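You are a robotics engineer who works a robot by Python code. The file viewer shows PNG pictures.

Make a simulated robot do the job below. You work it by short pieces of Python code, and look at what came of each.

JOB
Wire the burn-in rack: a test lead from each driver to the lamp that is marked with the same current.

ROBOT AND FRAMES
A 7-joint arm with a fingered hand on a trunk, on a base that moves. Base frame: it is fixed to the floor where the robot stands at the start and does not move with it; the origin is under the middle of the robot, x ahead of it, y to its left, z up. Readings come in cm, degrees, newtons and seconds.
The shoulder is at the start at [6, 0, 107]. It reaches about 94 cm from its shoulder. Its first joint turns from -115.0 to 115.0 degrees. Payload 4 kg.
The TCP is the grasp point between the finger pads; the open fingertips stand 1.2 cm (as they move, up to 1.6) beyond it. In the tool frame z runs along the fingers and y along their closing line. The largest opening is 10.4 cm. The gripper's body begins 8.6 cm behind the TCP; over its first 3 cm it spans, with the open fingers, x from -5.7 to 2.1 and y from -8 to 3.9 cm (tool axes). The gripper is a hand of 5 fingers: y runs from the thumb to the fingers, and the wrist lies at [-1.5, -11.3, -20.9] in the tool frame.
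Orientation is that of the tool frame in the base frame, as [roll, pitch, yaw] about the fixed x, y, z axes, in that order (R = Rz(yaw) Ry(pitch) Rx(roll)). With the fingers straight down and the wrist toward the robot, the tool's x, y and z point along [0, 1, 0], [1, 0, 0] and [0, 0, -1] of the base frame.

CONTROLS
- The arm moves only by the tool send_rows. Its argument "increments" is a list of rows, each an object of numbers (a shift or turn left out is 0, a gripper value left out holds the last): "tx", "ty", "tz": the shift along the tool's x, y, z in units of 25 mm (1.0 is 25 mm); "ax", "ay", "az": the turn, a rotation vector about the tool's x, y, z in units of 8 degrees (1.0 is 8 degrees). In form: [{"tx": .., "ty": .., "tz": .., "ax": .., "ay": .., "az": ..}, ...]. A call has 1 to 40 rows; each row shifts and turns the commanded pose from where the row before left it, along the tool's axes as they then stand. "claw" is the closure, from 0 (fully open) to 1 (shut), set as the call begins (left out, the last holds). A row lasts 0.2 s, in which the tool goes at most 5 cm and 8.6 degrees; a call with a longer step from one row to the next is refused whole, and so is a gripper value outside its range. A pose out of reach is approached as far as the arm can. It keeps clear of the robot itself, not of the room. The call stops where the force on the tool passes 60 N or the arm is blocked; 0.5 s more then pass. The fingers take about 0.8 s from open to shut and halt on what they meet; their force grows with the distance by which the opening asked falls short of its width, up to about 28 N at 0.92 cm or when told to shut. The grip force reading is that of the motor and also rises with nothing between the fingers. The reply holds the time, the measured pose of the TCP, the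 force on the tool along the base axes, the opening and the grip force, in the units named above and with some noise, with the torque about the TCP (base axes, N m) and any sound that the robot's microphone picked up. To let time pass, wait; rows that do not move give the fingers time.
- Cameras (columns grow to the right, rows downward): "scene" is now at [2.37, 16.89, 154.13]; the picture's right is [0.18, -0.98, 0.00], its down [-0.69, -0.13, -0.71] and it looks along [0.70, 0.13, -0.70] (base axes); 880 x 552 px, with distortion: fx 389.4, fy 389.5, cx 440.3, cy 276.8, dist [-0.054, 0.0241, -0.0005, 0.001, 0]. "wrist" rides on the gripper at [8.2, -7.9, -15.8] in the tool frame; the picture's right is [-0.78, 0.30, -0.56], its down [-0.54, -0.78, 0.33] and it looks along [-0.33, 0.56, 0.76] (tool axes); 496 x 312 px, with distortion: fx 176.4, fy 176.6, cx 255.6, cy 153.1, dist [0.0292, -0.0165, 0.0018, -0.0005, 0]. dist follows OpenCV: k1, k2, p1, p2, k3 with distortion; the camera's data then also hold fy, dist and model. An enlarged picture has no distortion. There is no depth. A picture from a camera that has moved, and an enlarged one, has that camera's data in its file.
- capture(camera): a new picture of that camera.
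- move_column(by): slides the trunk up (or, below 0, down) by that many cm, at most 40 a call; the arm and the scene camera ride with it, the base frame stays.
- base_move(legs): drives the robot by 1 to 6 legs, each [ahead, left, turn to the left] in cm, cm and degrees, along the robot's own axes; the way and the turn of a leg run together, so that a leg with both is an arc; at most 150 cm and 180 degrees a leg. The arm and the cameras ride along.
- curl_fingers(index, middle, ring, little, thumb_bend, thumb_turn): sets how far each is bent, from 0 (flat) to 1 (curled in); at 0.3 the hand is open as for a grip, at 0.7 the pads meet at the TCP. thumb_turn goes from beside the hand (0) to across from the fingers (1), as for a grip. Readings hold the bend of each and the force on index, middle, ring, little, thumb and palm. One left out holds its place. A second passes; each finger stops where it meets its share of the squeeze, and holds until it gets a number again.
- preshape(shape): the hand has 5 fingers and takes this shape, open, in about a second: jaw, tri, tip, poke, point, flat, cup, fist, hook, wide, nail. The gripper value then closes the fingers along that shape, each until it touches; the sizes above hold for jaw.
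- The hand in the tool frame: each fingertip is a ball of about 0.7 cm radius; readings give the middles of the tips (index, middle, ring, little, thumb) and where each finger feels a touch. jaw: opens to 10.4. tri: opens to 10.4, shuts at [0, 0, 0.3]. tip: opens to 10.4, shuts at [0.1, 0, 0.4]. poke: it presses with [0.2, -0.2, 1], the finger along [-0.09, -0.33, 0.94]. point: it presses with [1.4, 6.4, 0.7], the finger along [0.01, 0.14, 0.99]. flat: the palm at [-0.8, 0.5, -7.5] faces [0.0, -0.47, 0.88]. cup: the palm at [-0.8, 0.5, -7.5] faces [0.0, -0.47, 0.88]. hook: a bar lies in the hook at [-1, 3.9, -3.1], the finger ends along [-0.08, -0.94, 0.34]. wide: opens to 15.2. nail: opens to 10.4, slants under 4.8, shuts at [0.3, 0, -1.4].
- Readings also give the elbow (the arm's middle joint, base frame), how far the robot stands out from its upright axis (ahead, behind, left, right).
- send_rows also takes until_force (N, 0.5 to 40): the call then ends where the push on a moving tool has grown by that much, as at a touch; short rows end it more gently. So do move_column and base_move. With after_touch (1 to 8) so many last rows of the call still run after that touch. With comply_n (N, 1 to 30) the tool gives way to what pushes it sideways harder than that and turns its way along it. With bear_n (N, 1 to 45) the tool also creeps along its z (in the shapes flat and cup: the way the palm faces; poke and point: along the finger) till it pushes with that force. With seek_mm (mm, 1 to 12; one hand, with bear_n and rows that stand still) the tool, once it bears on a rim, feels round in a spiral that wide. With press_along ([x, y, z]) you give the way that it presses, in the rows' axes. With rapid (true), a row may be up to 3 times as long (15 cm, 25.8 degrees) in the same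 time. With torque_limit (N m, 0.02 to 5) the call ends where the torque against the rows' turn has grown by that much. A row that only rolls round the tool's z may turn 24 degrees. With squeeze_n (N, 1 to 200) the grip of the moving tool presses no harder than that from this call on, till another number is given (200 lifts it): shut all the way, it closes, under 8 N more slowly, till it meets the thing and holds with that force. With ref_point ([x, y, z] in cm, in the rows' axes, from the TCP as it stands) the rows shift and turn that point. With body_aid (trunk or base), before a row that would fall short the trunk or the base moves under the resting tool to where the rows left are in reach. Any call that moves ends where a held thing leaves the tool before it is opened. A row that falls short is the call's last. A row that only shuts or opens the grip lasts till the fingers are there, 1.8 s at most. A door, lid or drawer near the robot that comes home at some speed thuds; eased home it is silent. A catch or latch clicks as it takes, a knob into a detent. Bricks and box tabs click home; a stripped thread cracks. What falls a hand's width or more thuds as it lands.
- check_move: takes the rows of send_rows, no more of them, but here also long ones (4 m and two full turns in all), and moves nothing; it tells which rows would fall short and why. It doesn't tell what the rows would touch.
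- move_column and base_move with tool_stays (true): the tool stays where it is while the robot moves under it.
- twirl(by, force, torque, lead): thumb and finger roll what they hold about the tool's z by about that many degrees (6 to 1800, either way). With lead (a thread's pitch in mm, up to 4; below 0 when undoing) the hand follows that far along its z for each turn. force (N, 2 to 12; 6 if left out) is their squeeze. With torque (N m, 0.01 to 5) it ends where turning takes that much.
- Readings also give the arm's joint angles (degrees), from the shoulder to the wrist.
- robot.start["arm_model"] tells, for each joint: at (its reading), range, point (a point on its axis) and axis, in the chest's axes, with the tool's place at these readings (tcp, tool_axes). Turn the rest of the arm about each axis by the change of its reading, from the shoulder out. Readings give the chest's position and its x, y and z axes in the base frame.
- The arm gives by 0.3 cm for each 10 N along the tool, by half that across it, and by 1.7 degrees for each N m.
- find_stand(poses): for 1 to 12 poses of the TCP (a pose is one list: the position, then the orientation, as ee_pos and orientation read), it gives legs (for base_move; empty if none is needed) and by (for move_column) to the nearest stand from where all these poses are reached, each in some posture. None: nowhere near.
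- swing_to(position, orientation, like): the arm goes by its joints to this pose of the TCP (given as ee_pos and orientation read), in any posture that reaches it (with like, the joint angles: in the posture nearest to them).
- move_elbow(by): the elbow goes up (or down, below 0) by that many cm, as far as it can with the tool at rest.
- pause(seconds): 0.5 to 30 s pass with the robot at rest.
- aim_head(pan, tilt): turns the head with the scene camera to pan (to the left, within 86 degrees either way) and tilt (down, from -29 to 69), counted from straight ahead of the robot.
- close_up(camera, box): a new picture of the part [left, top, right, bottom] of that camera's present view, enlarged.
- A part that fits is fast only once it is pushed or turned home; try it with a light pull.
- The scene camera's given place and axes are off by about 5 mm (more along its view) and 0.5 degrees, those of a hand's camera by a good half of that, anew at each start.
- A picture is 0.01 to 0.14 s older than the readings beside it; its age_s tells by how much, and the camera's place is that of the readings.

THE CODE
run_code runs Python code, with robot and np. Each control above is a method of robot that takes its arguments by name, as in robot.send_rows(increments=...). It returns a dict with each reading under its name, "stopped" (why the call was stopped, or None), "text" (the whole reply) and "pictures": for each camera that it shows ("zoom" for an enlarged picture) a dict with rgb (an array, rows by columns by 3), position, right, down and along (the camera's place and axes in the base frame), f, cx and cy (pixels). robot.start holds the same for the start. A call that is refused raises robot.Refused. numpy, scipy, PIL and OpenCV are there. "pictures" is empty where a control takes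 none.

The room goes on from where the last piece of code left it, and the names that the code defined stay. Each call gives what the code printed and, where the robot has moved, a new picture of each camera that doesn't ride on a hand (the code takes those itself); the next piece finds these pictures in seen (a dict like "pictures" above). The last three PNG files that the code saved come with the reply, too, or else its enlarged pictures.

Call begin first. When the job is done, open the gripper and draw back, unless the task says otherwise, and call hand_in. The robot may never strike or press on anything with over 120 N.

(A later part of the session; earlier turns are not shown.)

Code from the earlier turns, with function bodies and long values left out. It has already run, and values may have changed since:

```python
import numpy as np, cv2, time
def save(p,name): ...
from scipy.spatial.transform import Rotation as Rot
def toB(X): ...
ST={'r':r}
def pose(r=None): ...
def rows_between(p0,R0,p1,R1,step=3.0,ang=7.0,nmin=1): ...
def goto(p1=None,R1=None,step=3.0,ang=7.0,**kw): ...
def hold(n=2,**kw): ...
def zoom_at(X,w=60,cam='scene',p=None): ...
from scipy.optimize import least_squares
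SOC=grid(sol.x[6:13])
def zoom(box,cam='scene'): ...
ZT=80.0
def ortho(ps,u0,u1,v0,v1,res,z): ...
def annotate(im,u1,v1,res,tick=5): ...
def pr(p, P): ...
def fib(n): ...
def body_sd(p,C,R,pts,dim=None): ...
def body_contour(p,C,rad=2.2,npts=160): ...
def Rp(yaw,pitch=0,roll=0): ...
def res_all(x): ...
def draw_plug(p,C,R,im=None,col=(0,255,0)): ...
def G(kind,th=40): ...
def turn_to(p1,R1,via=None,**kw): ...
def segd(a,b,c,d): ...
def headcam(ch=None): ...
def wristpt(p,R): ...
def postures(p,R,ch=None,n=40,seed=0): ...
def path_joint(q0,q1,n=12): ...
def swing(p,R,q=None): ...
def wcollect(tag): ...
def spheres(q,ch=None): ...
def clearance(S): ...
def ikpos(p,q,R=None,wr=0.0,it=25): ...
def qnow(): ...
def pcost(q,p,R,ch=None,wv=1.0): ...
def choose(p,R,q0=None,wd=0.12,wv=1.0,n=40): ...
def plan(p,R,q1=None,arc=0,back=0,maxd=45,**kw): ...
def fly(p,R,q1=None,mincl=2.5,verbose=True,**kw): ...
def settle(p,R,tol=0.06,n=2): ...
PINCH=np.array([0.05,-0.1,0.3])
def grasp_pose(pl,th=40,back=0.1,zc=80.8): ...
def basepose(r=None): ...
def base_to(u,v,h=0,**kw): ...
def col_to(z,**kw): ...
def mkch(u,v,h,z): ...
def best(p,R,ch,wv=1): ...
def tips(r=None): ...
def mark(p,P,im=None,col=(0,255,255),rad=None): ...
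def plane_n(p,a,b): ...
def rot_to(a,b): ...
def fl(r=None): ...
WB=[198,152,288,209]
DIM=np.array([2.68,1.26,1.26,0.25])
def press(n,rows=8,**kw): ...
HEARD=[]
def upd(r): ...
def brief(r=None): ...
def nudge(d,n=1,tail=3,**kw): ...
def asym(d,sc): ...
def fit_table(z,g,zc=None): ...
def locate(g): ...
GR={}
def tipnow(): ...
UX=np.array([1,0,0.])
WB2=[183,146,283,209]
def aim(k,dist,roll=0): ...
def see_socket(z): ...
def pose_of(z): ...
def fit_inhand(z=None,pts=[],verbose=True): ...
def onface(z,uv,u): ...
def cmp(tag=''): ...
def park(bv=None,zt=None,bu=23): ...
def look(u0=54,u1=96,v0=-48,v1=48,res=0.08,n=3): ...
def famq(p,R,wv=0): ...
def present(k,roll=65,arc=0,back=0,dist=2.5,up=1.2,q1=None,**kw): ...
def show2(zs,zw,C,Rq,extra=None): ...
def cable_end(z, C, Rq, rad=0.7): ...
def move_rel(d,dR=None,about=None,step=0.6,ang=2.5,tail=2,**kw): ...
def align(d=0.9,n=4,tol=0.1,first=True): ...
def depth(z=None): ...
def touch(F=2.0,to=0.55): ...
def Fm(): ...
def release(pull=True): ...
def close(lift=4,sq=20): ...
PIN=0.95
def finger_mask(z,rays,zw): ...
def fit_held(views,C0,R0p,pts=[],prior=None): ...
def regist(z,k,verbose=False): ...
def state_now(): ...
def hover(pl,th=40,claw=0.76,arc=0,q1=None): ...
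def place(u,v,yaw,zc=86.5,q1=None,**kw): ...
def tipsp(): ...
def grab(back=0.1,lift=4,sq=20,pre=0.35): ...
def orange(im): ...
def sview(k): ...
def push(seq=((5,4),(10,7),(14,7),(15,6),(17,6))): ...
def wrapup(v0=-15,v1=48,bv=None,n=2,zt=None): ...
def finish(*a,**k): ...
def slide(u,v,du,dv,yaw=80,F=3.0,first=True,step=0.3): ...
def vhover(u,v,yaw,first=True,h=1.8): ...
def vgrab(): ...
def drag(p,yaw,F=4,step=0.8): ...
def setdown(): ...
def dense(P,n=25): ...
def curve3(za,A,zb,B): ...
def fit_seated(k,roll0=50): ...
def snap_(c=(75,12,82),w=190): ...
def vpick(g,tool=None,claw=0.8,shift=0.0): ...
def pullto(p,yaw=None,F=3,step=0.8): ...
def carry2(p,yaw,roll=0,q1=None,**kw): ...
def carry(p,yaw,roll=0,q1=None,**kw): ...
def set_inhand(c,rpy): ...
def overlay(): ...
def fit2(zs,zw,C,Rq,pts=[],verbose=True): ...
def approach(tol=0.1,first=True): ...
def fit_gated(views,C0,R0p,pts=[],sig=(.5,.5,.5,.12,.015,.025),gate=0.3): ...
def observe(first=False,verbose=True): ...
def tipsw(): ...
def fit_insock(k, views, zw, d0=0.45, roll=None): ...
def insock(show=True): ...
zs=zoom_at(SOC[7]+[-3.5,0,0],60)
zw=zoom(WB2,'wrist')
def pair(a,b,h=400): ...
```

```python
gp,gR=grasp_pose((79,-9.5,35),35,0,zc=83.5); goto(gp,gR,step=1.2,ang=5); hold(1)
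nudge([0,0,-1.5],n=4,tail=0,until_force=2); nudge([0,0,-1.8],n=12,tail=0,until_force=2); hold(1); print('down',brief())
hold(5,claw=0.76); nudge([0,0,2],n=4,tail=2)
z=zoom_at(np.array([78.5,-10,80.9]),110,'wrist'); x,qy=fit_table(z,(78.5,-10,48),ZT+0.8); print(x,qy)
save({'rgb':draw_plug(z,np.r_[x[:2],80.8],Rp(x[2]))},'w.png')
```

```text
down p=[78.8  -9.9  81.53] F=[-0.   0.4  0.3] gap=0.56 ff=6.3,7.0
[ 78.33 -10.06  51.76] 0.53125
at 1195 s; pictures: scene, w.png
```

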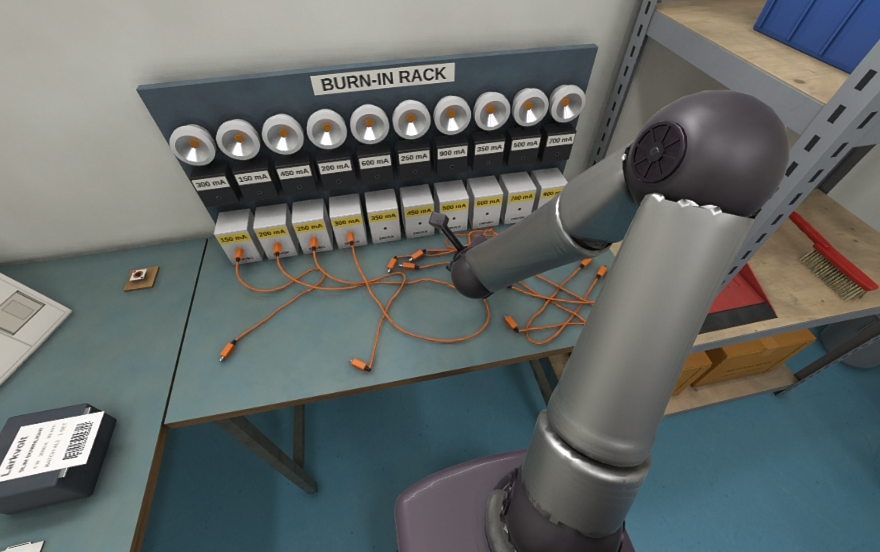

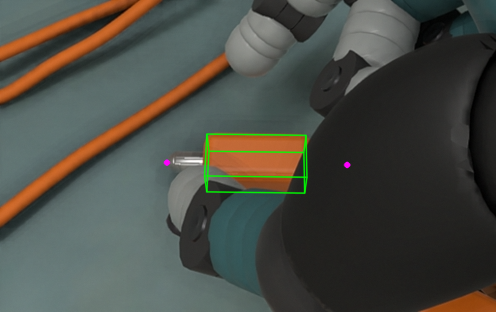

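```python
def rehover(pl,th=40):
    pl=np.array(pl,float); gp,gR=grasp_pose(pl,th,zc=80.95); goto(gp+[0,0,2.0],gR,step=1.0,ang=4); hold(1)
    z=zoom_at(np.array([pl[0],pl[1],80.9]),90,'wrist'); x,qy=fit_table(z,pl,ZT+0.8); print('wrist fit',x,round(qy,2),'d',x-pl,np.round(qnow()))
    good=qy>0.45 and np.linalg.norm(x[:2]-pl[:2])<1
    GR.update(th=th,pl=x if good else pl); GR['im0']=draw_plug(z,np.r_[x[:2],80.8],Rp(x[2]))
    if not good: save({'rgb':GR['im0']},'w.png'); raise Exception('plug not where expected')
rehover(x,40); grab(back=0.3)
```

```text
wrist fit [ 78.35 -10.04  51.85] 0.79 d [0.02 0.01 0.09] [ 53.  40.  48. 126.  15. -26.  10.]
touch p=[ 78.13 -10.67  81.21] F=[ 0.  -0.1  1.5] gap=2.45 ff=0.1,1.9
pre p=[ 78.14 -10.66  81.19] F=[ 0.8 -0.5  2.2] gap=2.58 ff=0.1,2.5 [ 0.26 -1.94 -0.32  0.14  2.03 -0.21]
closed p=[ 78.16 -10.64  81.15] F=[-0.5  0.2  2.4] gap=0.29 ff=21.1,22.0
in hand [ 0.52  0.1  -0.6 ] rpy [-5. -0.  3.] cost 9 mid [ 0.35  0.12 -0.23] lag [-0.16  0.22  0.02]
[ 0.37 -0.96 -0.29  0.33  1.21 -0.17]
in hand [ 0.4   0.13 -0.65] rpy [-10.  -0.   9.] cost 5 mid [ 0.27  0.11 -0.29] lag [ 0.01  0.01 -0.06]
lifted p=[ 77.96 -10.68  85.34] F=[-0.1 -0.1 -0.2] gap=0.29 ff=10.9,10.9 [ 0.37 -0.96 -0.29  0.16  1.19 -0.3 ]
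at 1207 s; pictures: scene, g.png
```

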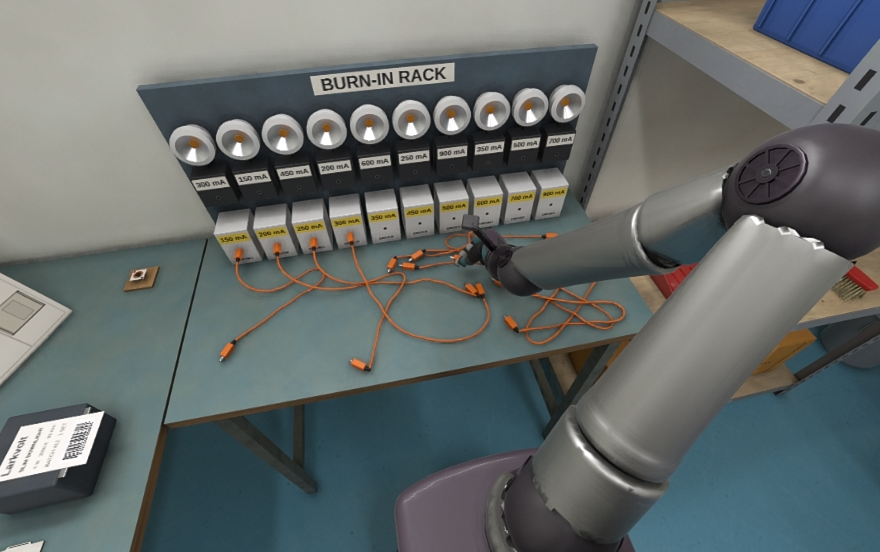

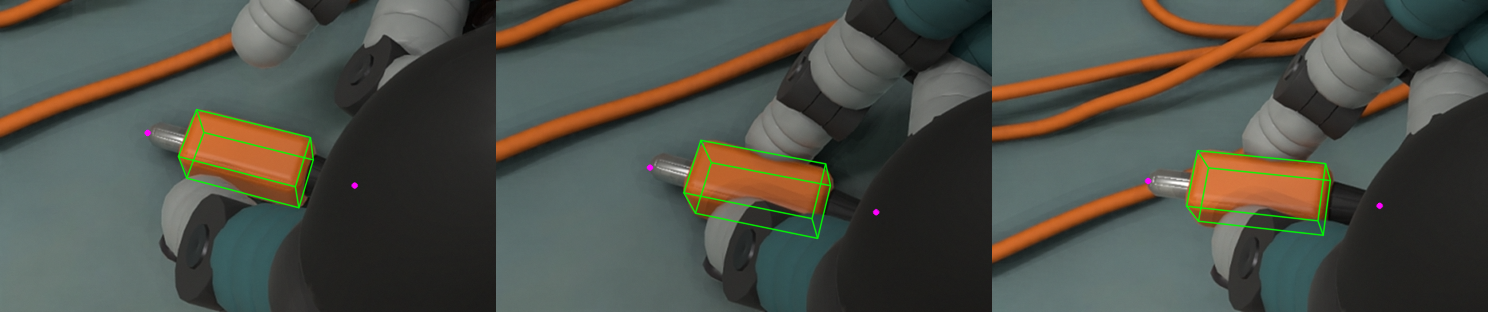

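```python
def push2(Fmax=22,ds=0.22,nmax=12,maxang=14,gain=1.0,vis=True):
    n0=len(HEARD); snapped=lambda: any('snap' in str(h[1]) for h in HEARD[n0:]); k=GR['k']
    tips=lambda: np.array(ST['r']['fingertips'])[[0,4]]
    p0,R0=pose(); t0=tips(); M0=p0+R0@t0.mean(0); b0=R0@(t0[1]-t0[0]); n=np.cross(b0,UX); n/=np.linalg.norm(n)
    ang=lambda b: np.arcsin(b[0]/np.linalg.norm(b))
    pc,Rc=p0.copy(),R0.copy(); s=0; ims=[]; th=0
    for i in range(nmax):
        t=tips(); s+=ds
        want=np.clip(gain*(ang(b0)-ang(R0@(t[1]-t[0]))),-0.05,np.radians(maxang)); th+=np.clip(want-th,-0.06,0.06)
        Rn=Rot.from_rotvec(n*th).as_matrix()@R0
        pn=M0-Rn@t.mean(0); pn[0]=(M0-Rn@t0.mean(0))[0]+s
        r=upd(robot.send_rows(increments=rows_between(pc,Rc,pn,Rn,0.15,2)+[{'tx':0}]*2)); pc,Rc=pn,Rn
        F=Fm(); tp=tipsp()
        print('s %.2f th %.0f F'%(s,np.degrees(th)),np.round(F,1),'ff',r['finger forces'][0],r['finger forces'][4],'tip x',np.round(tp[:,0],2),'SNAP' if snapped() else '',end=' | ')
        x,C,Rq=insock(); ims.append(GR['imt'][:,100:450])
        if snapped() or r['stopped'] or -F[0]>Fmax or (tipsw()[:,0].max()-SOC[k][0])>-0.6 or max(abs(x[1]),abs(x[2]))>14: break
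    GR['imp']=np.hstack(ims[-4:]); save({'rgb':GR['imp']},'p.png')
    if snapped() and -Fm()[0]<9: press(10,3); print('home',brief())
    return snapped()
z,C,Rq=fit_inhand(zoom(WB,'wrist')); p0,R0=pose_of(z); GR['C_t']=R0.T@(C-p0); GR['Rq_t']=R0.T@Rq
im=carry((78,-14,91),0,30)
z,C,Rq=fit_inhand(zoom(WB2,'wrist')); p0,R0=pose_of(z)
if GR['cost']<15: GR['C_t']=R0.T@(C-p0); GR['Rq_t']=R0.T@Rq
GR['ax_t']=GR['Rq_t'][:,0]; GR['tip_t']=GR['C_t']+GR['ax_t']*(DIM[0]/2+PIN)
present(7,55,mincl=2); print(approach(first=False))
```

```text
in hand [ 0.4   0.13 -0.65] rpy [-10.  -0.   9.] cost 5 mid [ 0.27  0.11 -0.29] lag [ 0.01  0.01 -0.06]
fly 6 clear 4.4 low 84.4 [ 35.  17.  33. 118. 125. -23. -26.]
p=[ 78.07 -14.08  91.07] F=[ 0.3 -0.7  0.1] gap=0.14 ff=11.0,10.8
in hand [ 0.28  0.18 -0.71] rpy [-17.  -0.  17.] cost 6 mid [ 0.14  0.15 -0.38] lag [ 0.07  0.18 -0.13]
in hand [ 0.27  0.19 -0.7 ] rpy [-18.  -0.  17.] cost 6 mid [ 0.14  0.15 -0.38] lag [ 0.07  0.18 -0.13]
fly 2 clear 3.9 low 84.6 [ 59.  55.  65.  90. 127. -50. -34.]
p=[ 86.03 -20.61  86.1 ] F=[-0.2  0.3  0.7] gap=0.33 ff=11.0,11.0
hand [ 0.3   0.08 -0.74] [-17.   1.  18.] cost 22 [0.7, 0.72] | tip-soc [-2.58 -0.12  1.17] axis [1.   0.02 0.01]
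hand [ 0.33  0.12 -0.74] [-17.   0.  16.] cost 13 [0.69, 0.94] | tip-soc [-0.7   0.    0.01] axis [ 1.   -0.   -0.01]
touch depth 0.11 stopped p=[ 88.68 -20.44  84.91] F=[-0.5 -0.   1.1] gap=0.23 ff=9.6,10.4
True
at 1222 s; pictures: scene, w.png
```

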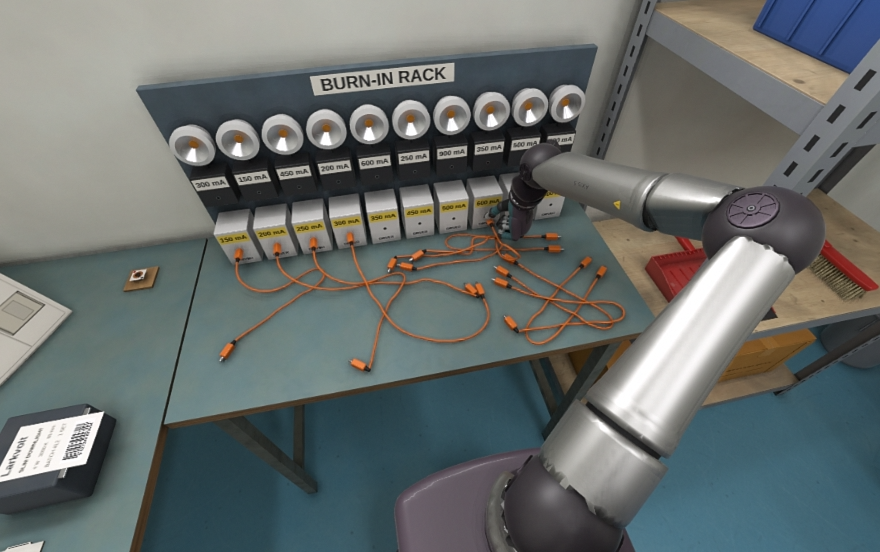

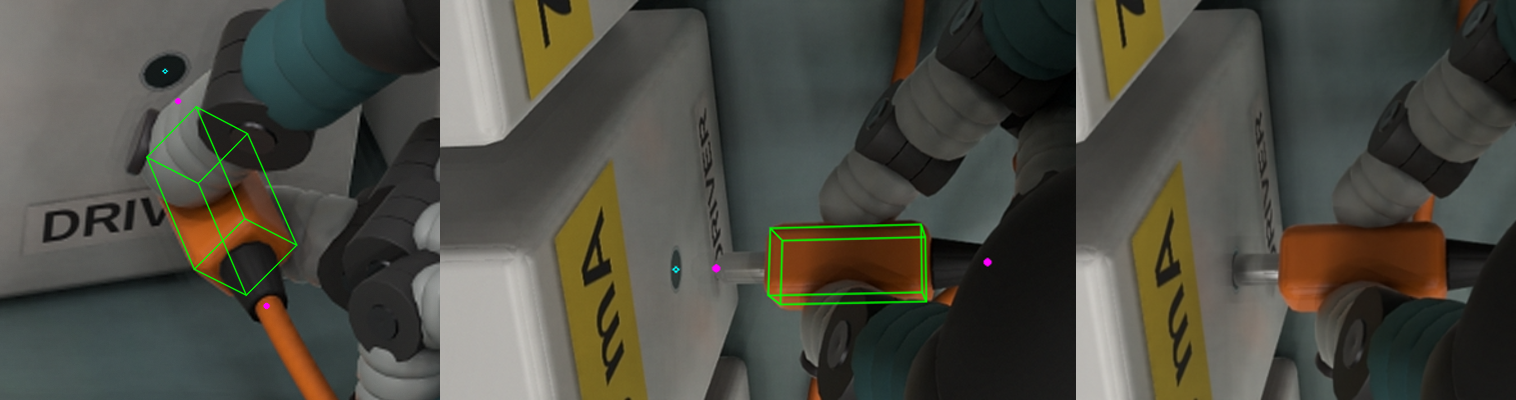

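```python
print(tipsp().ravel(), clearance(spheres(qnow())).min())
ok=push2(maxang=10); print(ok, brief())
```

```text
[ 0.5  -0.95 -0.26 -0.11  1.22 -0.43] 1.2143499802470217
s 0.22 th 0 F [-2.8 -0.8  1. ] ff 19.9 20.2 tip x [ 0.46 -0.14]  | depth 0.31 yaw -0 pitch -3 roll -10 cost 25 tips [-2.15 -0.93 -0.67 -2.14  0.35  1.  ] F [-2.8 -0.8  1. ]
s 0.44 th 1 F [-4.1 -0.3  1.2] ff 21.6 22.1 tip x [ 0.48 -0.23]  | depth 0.39 yaw 3 pitch -3 roll -13 cost 25 tips [-2.   -1.08 -0.71 -2.03  0.43  0.97] F [-4.1 -0.3  1.2]
s 0.66 th 3 F [-6.2 -0.7  0.6] ff 22.3 22.5 tip x [ 0.48 -0.18]  | depth 0.56 yaw 1 pitch 0 roll -19 cost 16 tips [-1.88 -1.11 -0.53 -1.81  0.37  1.08] F [-6.2 -0.7  0.6]
s 0.88 th 2 F [-7.7 -0.9  1.1] ff 22.8 22.8 tip x [ 0.48 -0.18]  | depth 0.57 yaw 1 pitch -2 roll -13 cost 25 tips [-1.82 -1.09 -0.57 -1.77  0.38  1.06] F [-7.7 -0.9  1.1]
s 1.10 th 2 F [-9.5 -0.9  1.5] ff 23.1 23.5 tip x [ 0.48 -0.17]  | depth 0.74 yaw 2 pitch 4 roll -25 cost 18 tips [-1.48 -0.97 -0.48 -1.42  0.53  1.18] F [-9.5 -0.9  1.5]
HEARD 1228.0 snap
s 1.32 th 1 F [-7.6 -1.1  0.8] ff 21.8 22.0 tip x [ 0.48 -0.36] SNAP | depth 0.99 yaw 2 pitch 1 roll -17 cost 14 tips [-1.21 -1.17 -0.65 -1.35  0.32  0.99] F [-7.6 -1.1  0.8]
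home p=[ 89.81 -20.69  84.91] F=[-8.6 -0.9  0.7] gap=0.17 ff=21.5,22.0
True p=[ 89.81 -20.69  84.91] F=[-8.6 -0.9  0.7] gap=0.17 ff=21.5,22.0
at 1229 s; pictures: scene, p.png
```

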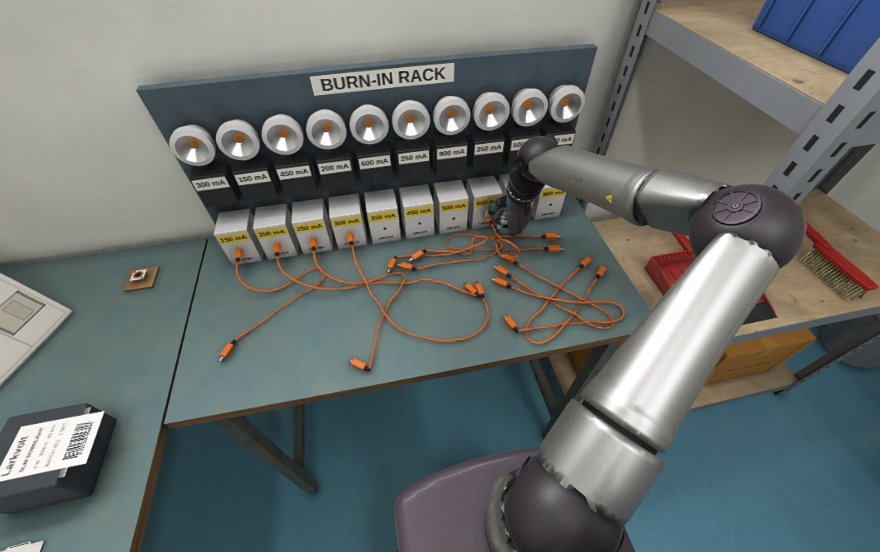

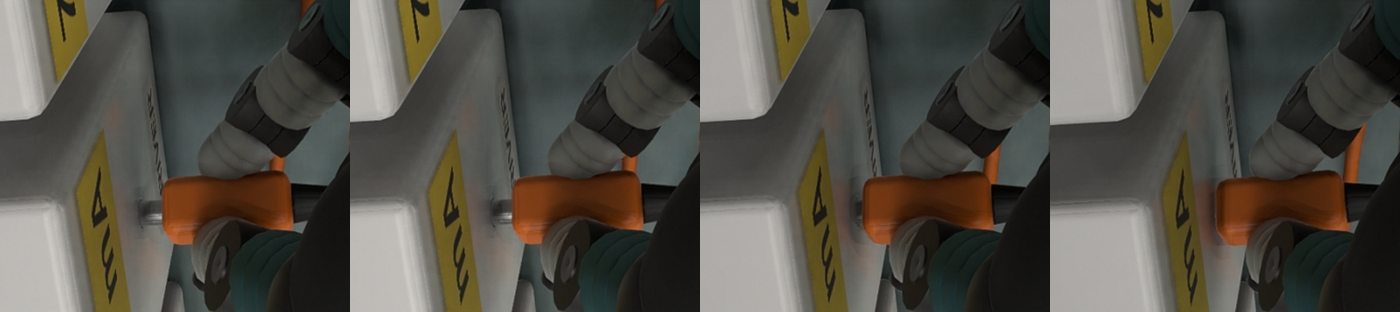

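```python
push=push2
wrapup(-48,20,None,n=3)
```

```text
pull p=[ 89.47 -20.53  85.04] F=[ 2.3  0.2 -1.6] gap=0.18 ff=23.2,21.8 depth 1.13
p=[ 85.99 -22.    90.72] F=[ 0.4 -0.2 -0.4] gap=2.43 ff=0.0,0.1
at 1244 s; pictures: scene, p.png, map.png
```

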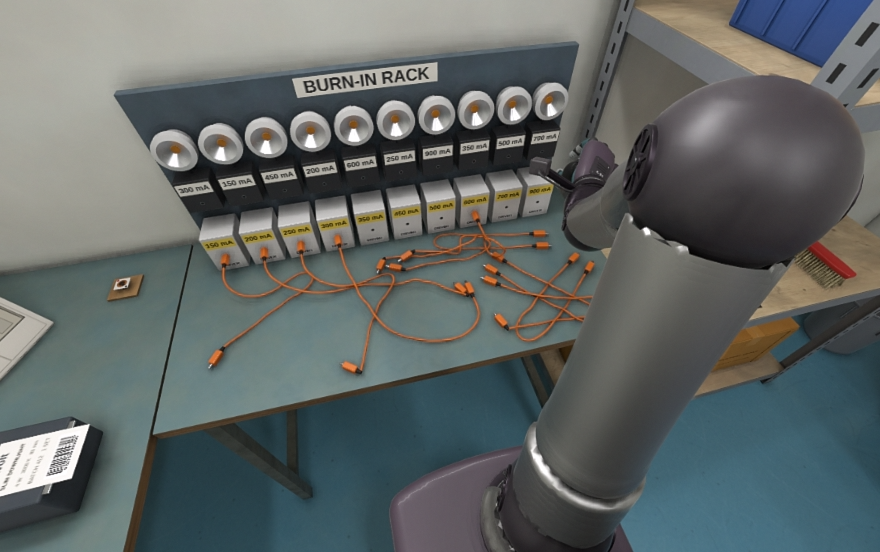

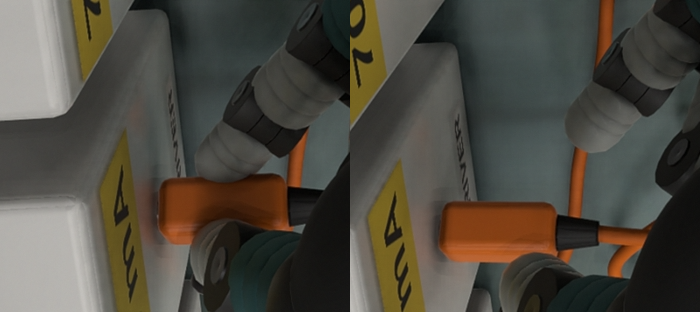

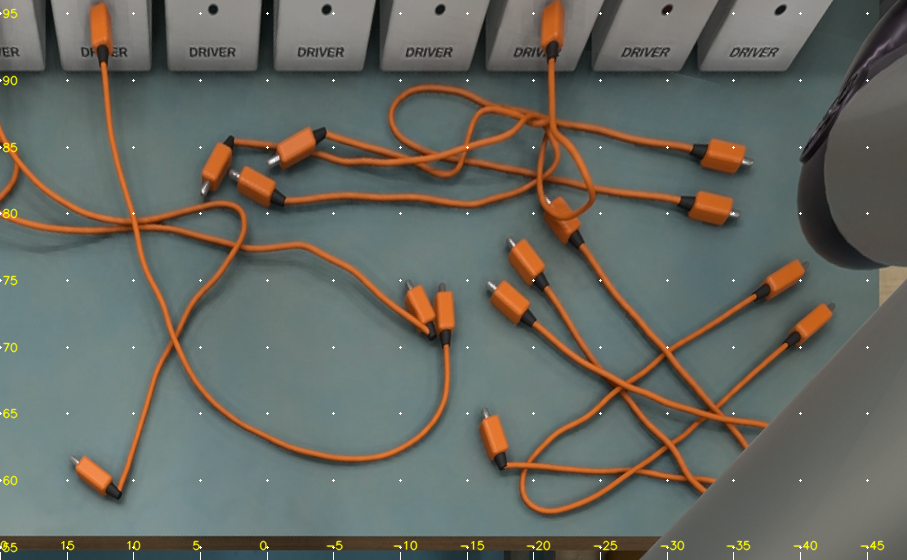

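```python
z=zoom_at(np.array([74,-12,80.6]),80)
im=ortho([z],66,82,-22,-2,0.025,ZT+0.6); save({'rgb':annotate(im,82,-2,0.025)},'w.png')
p,R=grasp_pose((77,-11.9,90),0,0,zc=80.85); print(p,np.round(famq(p,R)),PINCH)
```

```text
[ 77.1  -11.95  81.15] [  62.   58.   73.  116.   76.  -41. -112.] [ 0.05 -0.1   0.3 ]
at 1244 s; pictures: w.png
```

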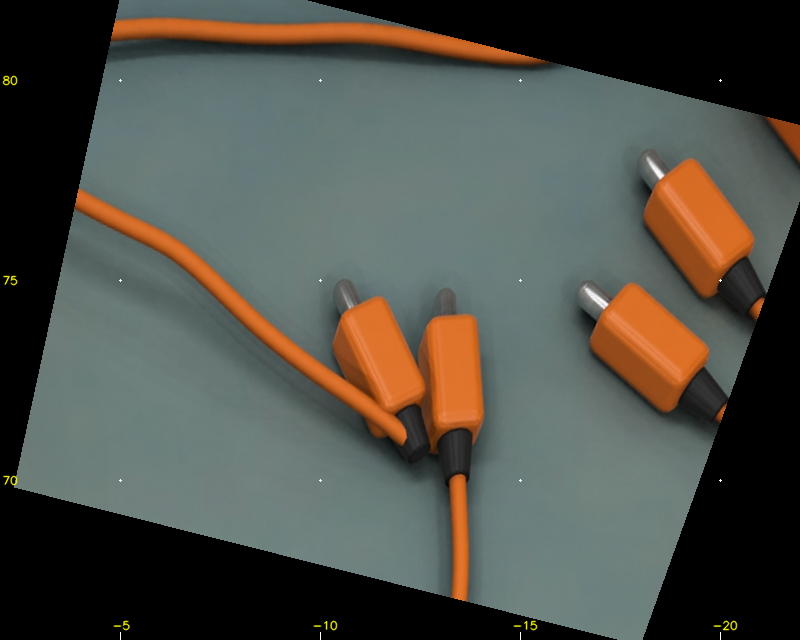

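```python
hold(3,claw=0.76); vhover(74.4,-7.1,51,h=2.5)
z1=zoom_at(np.array([74.4,-7.5,81]),150,'wrist')
r=nudge([0,0,-2.3],n=6,tail=1,until_force=3); print(brief())
hold(7,claw=1.0,squeeze_n=6); print(brief(),tipsp().ravel())
z2=zoom_at(np.array([74.4,-7.5,81]),150,'wrist'); save({'rgb':pair(z1,z2)},'w.png')
```

```text
fly 3 clear 7.8 low 87.8 [ 15.  19.  31. 114. 116. -43. -82.]
p=[74.49 -7.26 81.3 ] F=[0.4 1.  0. ] gap=2.43 ff=0.0,0.1
p=[74.5  -7.26 81.3 ] F=[ 0.   0.  -0.2] gap=0.0 ff=0.0,0.0 [ 0.2  -0.46 -0.44  0.04  0.65 -0.32]
at 1256 s; pictures: scene, w.png
```

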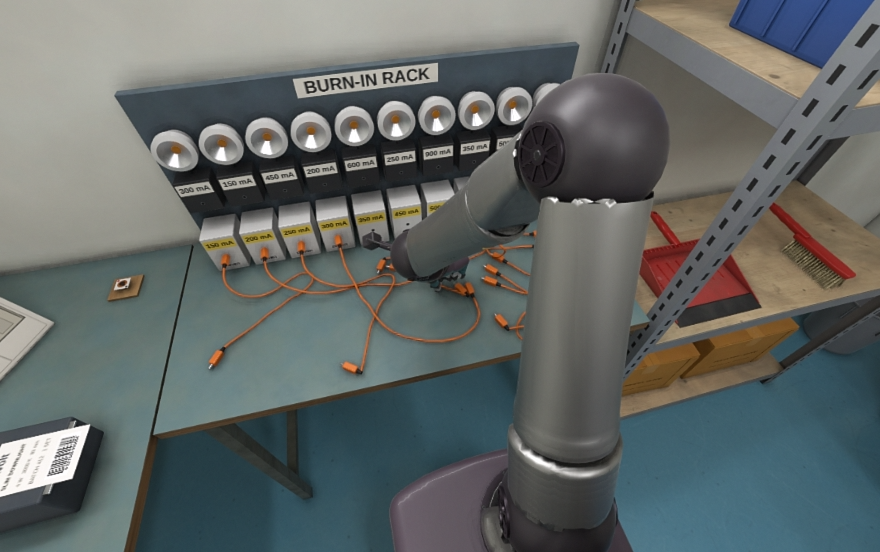

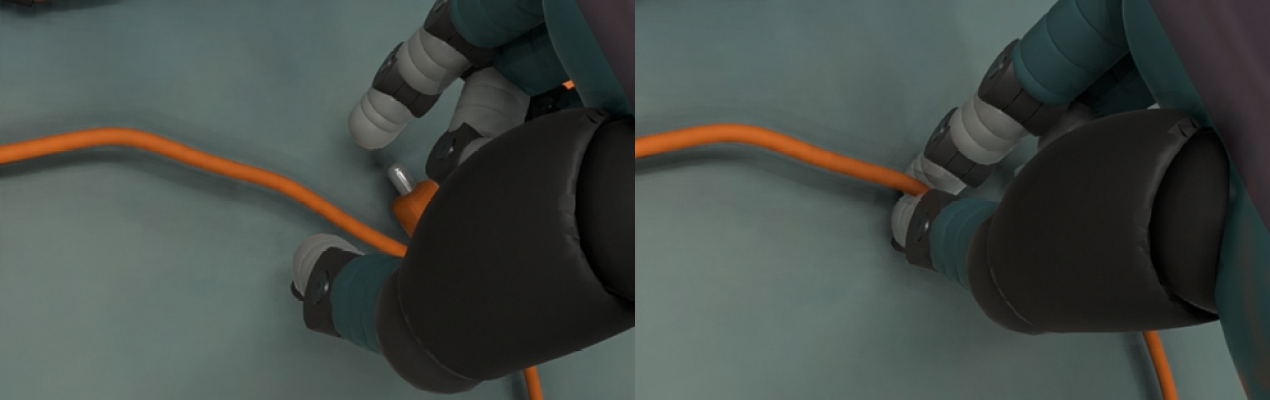

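```python
pullto((69.5,-0.5,81.3),None,F=2.5)
save({'rgb':pair(zoom_at(np.array([72,-6,81]),130),zoom_at(np.array([70,-3,81]),200,'wrist'))},'w.png')
```

```text
p=[69.6  -0.71 81.5 ] F=[-0.2 -0.1  0. ] gap=0.0 ff=0.0,0.0 [  2.  27.  30. 122. 102. -46. -54.]
at 1261 s; pictures: scene, w.png
```

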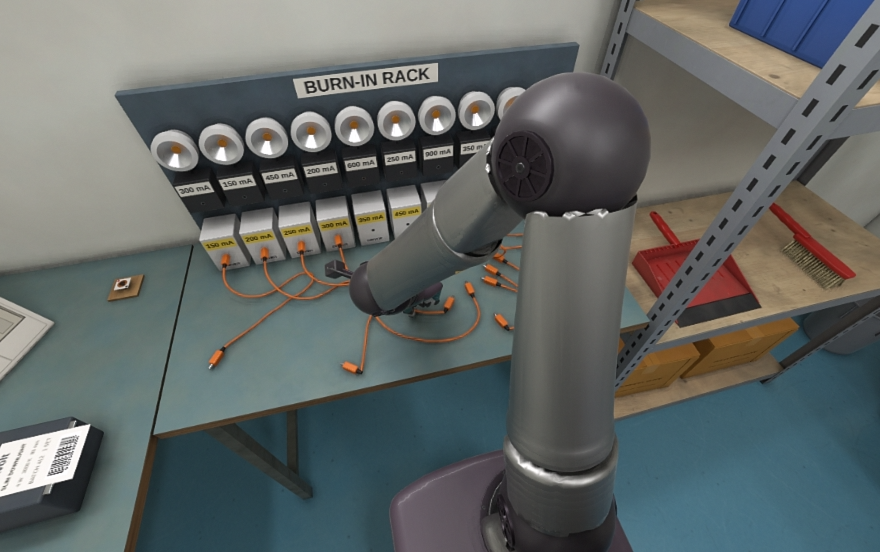

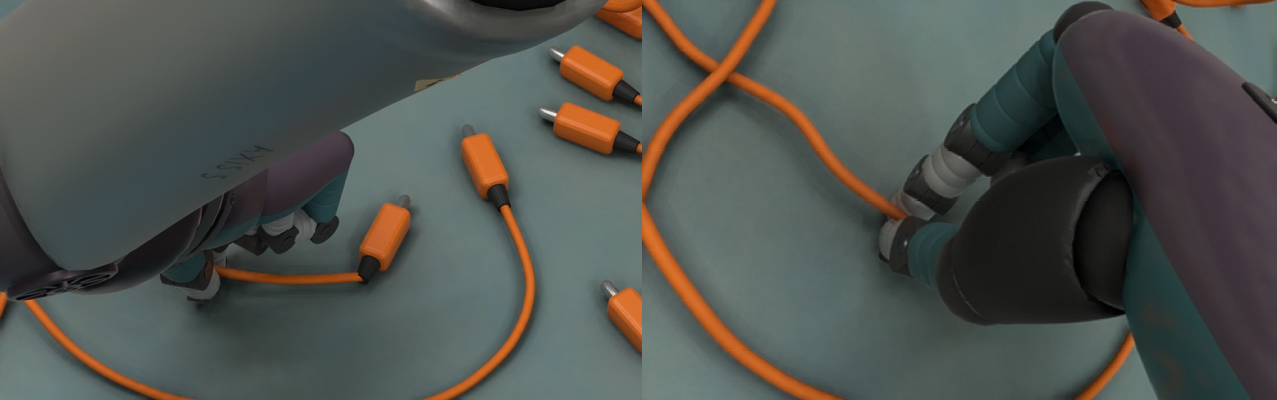

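```python
hold(4,claw=0.76); nudge([0,0,8],n=6,tail=0); park(4)
ps=look(54,96,-25,45,0.075,3)
x=locate((73,-13.4,3))
```

```text
base [23.05  3.07  0.05]
locate [ 72.39 -13.26   4.07] 0.84
at 1274 s; pictures: scene, map.png
```

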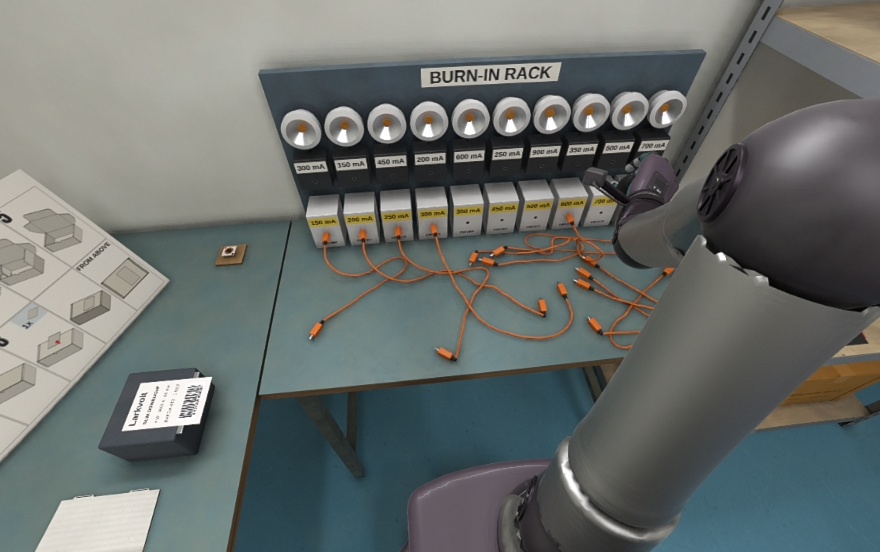

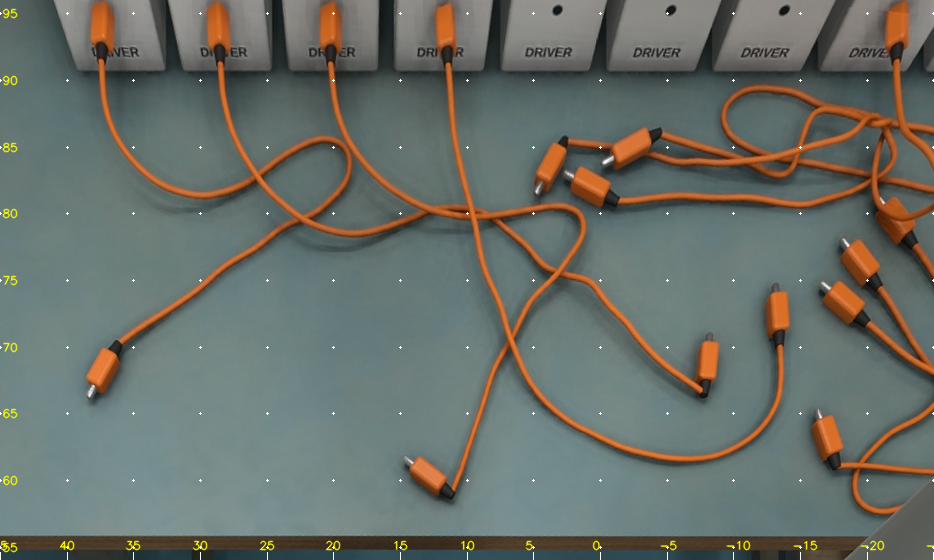

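```python
def refit(maxc=15):
    z,C,Rq=fit_inhand(zoom(WB2,'wrist')); p0,R0=pose_of(z)
    if GR['cost']<maxc or 'C_t' not in GR: GR['C_t']=R0.T@(C-p0); GR['Rq_t']=R0.T@Rq
    GR['ax_t']=GR['Rq_t'][:,0]; GR['tip_t']=GR['C_t']+GR['ax_t']*(DIM[0]/2+PIN); return draw_plug(z,C,Rq)
hover(x,40); grab(back=0.3); refit()
```

```text
fly 2 clear 8.9 low 88.9 [ 45.  15.  35. 131.  68. -35.   6.]
wrist fit [ 72.45 -13.16   4.47] 0.69 d [0.05 0.1  0.4 ] [ 41.  30.  31. 133.  51. -47.  21.]
touch p=[ 71.99 -13.36  81.24] F=[0.2 0.  0.8] gap=2.36 ff=0.1,1.2
pre p=[ 71.95 -13.41  81.17] F=[0.2 0.4 3.3] gap=2.69 ff=0.5,1.4 [ 0.28 -1.92 -0.38  0.13  2.13 -0.19]
closed p=[ 71.8 -13.3  81.2] F=[ 0.2 -0.1  1.3] gap=0.73 ff=8.8,10.3
in hand [ 0.78  0.28 -0.6 ] rpy [-3. -0.  5.] cost 3 mid [ 0.24  0.19 -0.2 ] lag [-0.02  0.01 -0.02]
[ 0.31 -0.97 -0.18  0.17  1.35 -0.21]
in hand [ 0.79  0.28 -0.6 ] rpy [-4. -0.  4.] cost 3 mid [ 0.24  0.19 -0.2 ] lag [ 0.12 -0.05 -0.09]
lifted p=[ 71.72 -13.32  85.36] F=[-0.1 -0.1 -0.2] gap=0.72 ff=8.7,8.7 [ 0.31 -0.97 -0.18  0.17  1.35 -0.21]
in hand [ 0.78  0.3  -0.6 ] rpy [-4. -0.  4.] cost 2 mid [ 0.24  0.19 -0.2 ] lag [ 0.12 -0.05 -0.09]
at 1291 s; pictures: scene, g.png
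```

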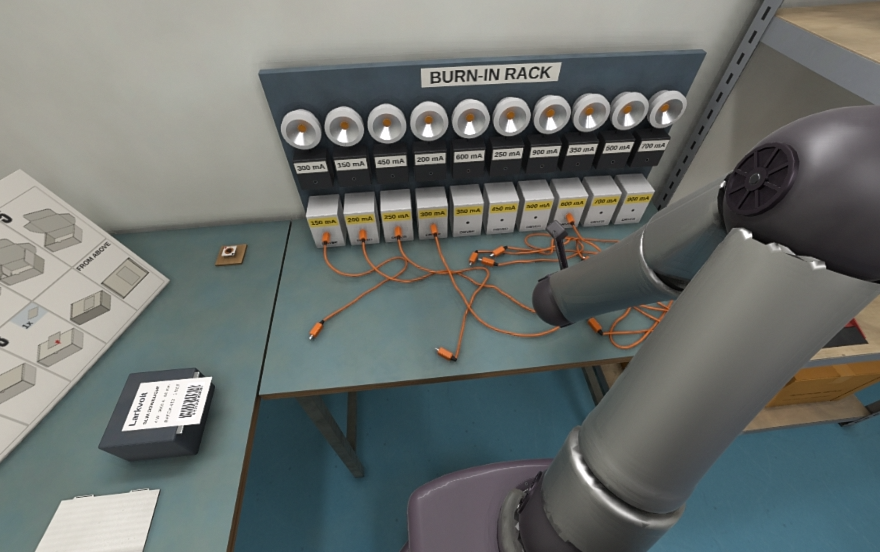

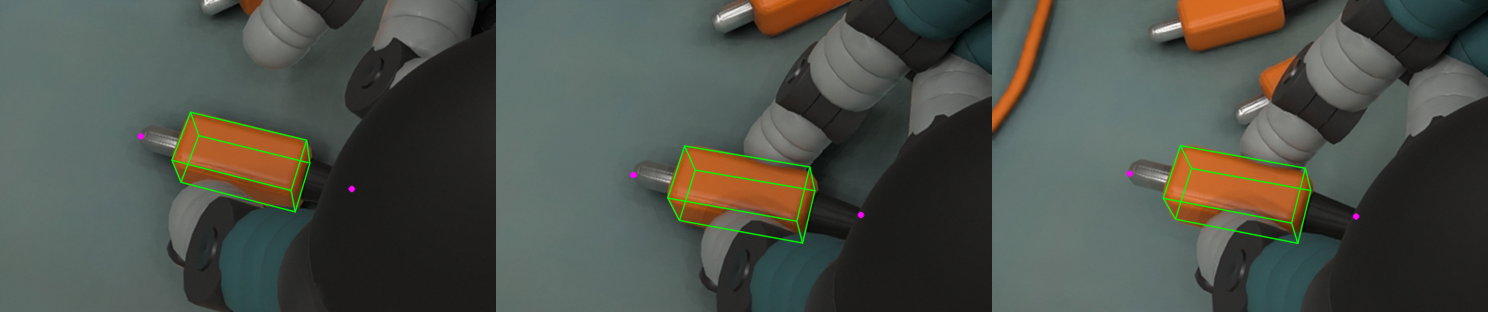

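```python
carry2((70,-6,103),0,25); print(base_to(23,16)); print(brief())
carry2((74,26,103),0,55); refit()
upd(robot.aim_head(pan=0,tilt=48))
present(10,66,mincl=2,dist=3.0,up=0.5); print(approach(first=False))
```

```text
fly 5 clear 4.6 low 84.6 [ 99.  41. 117. 121. 110. -67. -29.]
p=[ 70.    -6.12 102.94] F=[ 0.3 -0.  -0.2] gap=0.73 ff=9.2,9.0
[23.13 15.99 -0.05]
p=[ 69.97   6.85 103.01] F=[ 0.1  0.5 -0.5] gap=0.73 ff=9.2,9.1
fly 2 clear 18.8 low 100.2 [ 72.  39. 107. 115. 123. -53.  -6.]
p=[ 74.01  25.97 103.06] F=[-0.2 -0.5  0. ] gap=0.59 ff=9.3,9.0
in hand [ 0.83  0.31 -0.59] rpy [-4. -0.  3.] cost 3 mid [ 0.34  0.35 -0.18] lag [ 0.02 -0.01  0.03]
fly 2 clear 4.8 low 94.3 [ 32.  46.  70.  93. 124. -41.  -3.]
p=[87.89 35.45 97.12] F=[ 0.1 -0.5 -0.2] gap=0.67 ff=11.0,10.8
hand [ 0.86  0.25 -0.71] [-4.  0.  5.] cost 35 [0.32, 0.96] | tip-soc [-3.08  0.1   0.5 ] axis [1.   0.02 0.02]
hand [ 0.81  0.33 -0.55] [-4. -0.  3.] cost 27 [0.47, 0.9] | tip-soc [-0.93 -0.06  0.02] axis [ 1.   -0.    0.01]
touch depth -0.00 stopped p=[91.17 35.3  96.35] F=[-0.4  0.  -0.1] gap=0.56 ff=9.1,8.8
True
at 1313 s; pictures: scene, w.png
```

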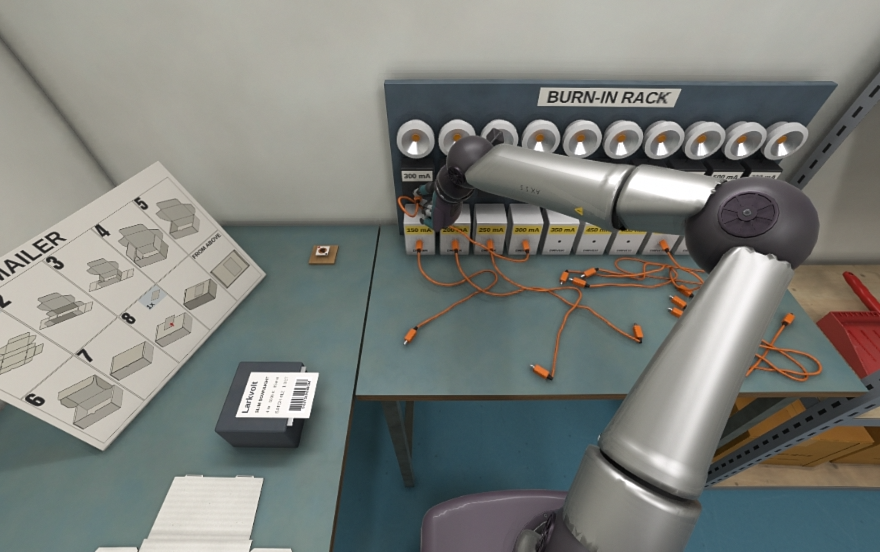

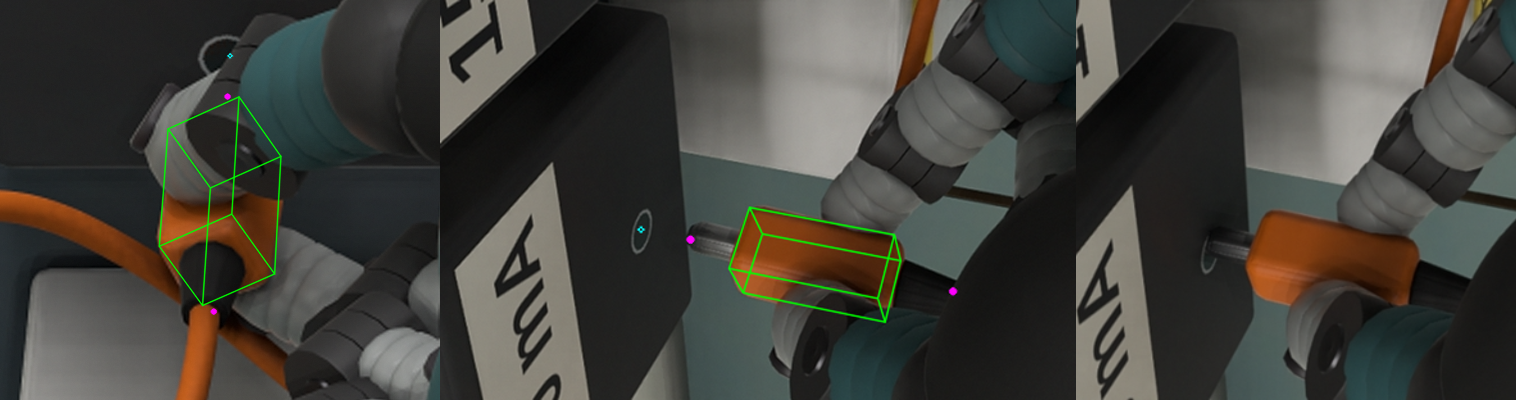

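```python
nudge([-0.35,0,0],n=2); T,a=observe(); a0=GR['ima']
e=SOC[10]-T; e[0]=0; print(e); nudge(e,tail=2); T,a=observe(); touch()
zw=zoom_at(SOC[10]+[-0.5,0,0],45,'wrist'); zs=zoom_at(SOC[10]+[-0.5,0,0],35)
save({'rgb':np.hstack([GR['ima'][:,440:],pair(zw,zs)])},'w.png')
```

```text
hand [ 0.92  0.2  -0.78] [-5.  1.  6.] cost 45 [0.44, 0.85] | tip-soc [-0.25 -0.12 -0.1 ] axis [1.   0.03 0.03]
[0.   0.12 0.1 ]
hand [ 0.85  0.34 -0.58] [-3. -0.  3.] cost 43 [0.4, 0.87] | tip-soc [-0.19 -0.16  0.15] axis [ 1.   -0.01  0.  ]
touch depth 0.29 stopped p=[91.23 35.29 96.59] F=[-0.4 -0.1 -0.2] gap=0.66 ff=9.0,8.4
at 1317 s; pictures: scene, w.png
```

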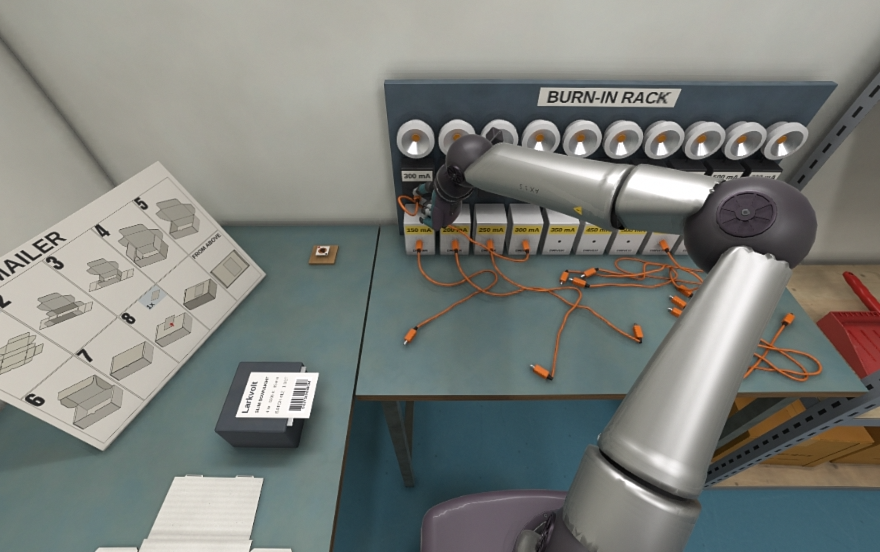

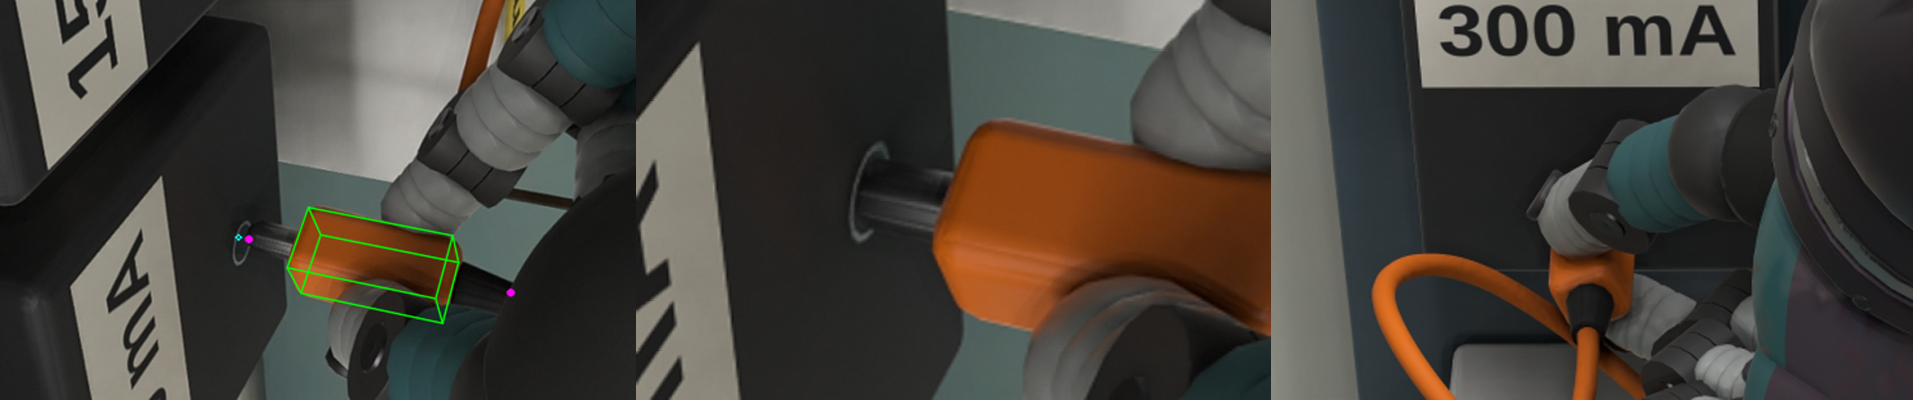

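```python
ok=push2(maxang=10); print(ok,brief())
if ok: wrapup(-15,48,None,n=2)
```

```text
s 0.22 th 0 F [-2.5  0.  -0.6] ff 15.1 14.3 tip x [0.34 0.22]  | depth 0.16 yaw 2 pitch 3 roll -1 cost 33 tips [-2.55 -0.88 -0.63 -2.55 -0.07  1.36] F [-2.5  0.  -0.6]
s 0.44 th 0 F [-5.2 -1.3 -1.7] ff 19.8 17.8 tip x [0.41 0.29]  | depth 0.44 yaw 4 pitch 2 roll -1 cost 33 tips [-2.37 -0.9  -0.59 -2.37 -0.03  1.25] F [-5.2 -1.3 -1.7]
s 0.66 th 0 F [-7.2 -1.1 -0.7] ff 20.9 19.9 tip x [0.34 0.27]  | depth 0.38 yaw 2 pitch 4 roll -0 cost 40 tips [-2.2  -0.68 -0.65 -2.15  0.16  1.37] F [-7.2 -1.1 -0.7]
s 0.88 th -1 F [-10.3  -1.6  -0.4] ff 21.1 20.0 tip x [0.34 0.27]  | depth 0.67 yaw 5 pitch -15 roll -10 cost 43 tips [-2.12 -0.84 -0.6  -2.12  0.01  1.41] F [-10.3  -1.6  -0.4]
False p=[91.7  35.34 96.67] F=[-10.3  -1.6  -0.4] gap=0.57 ff=21.1,20.0
at 1321 s; pictures: scene, p.png
```

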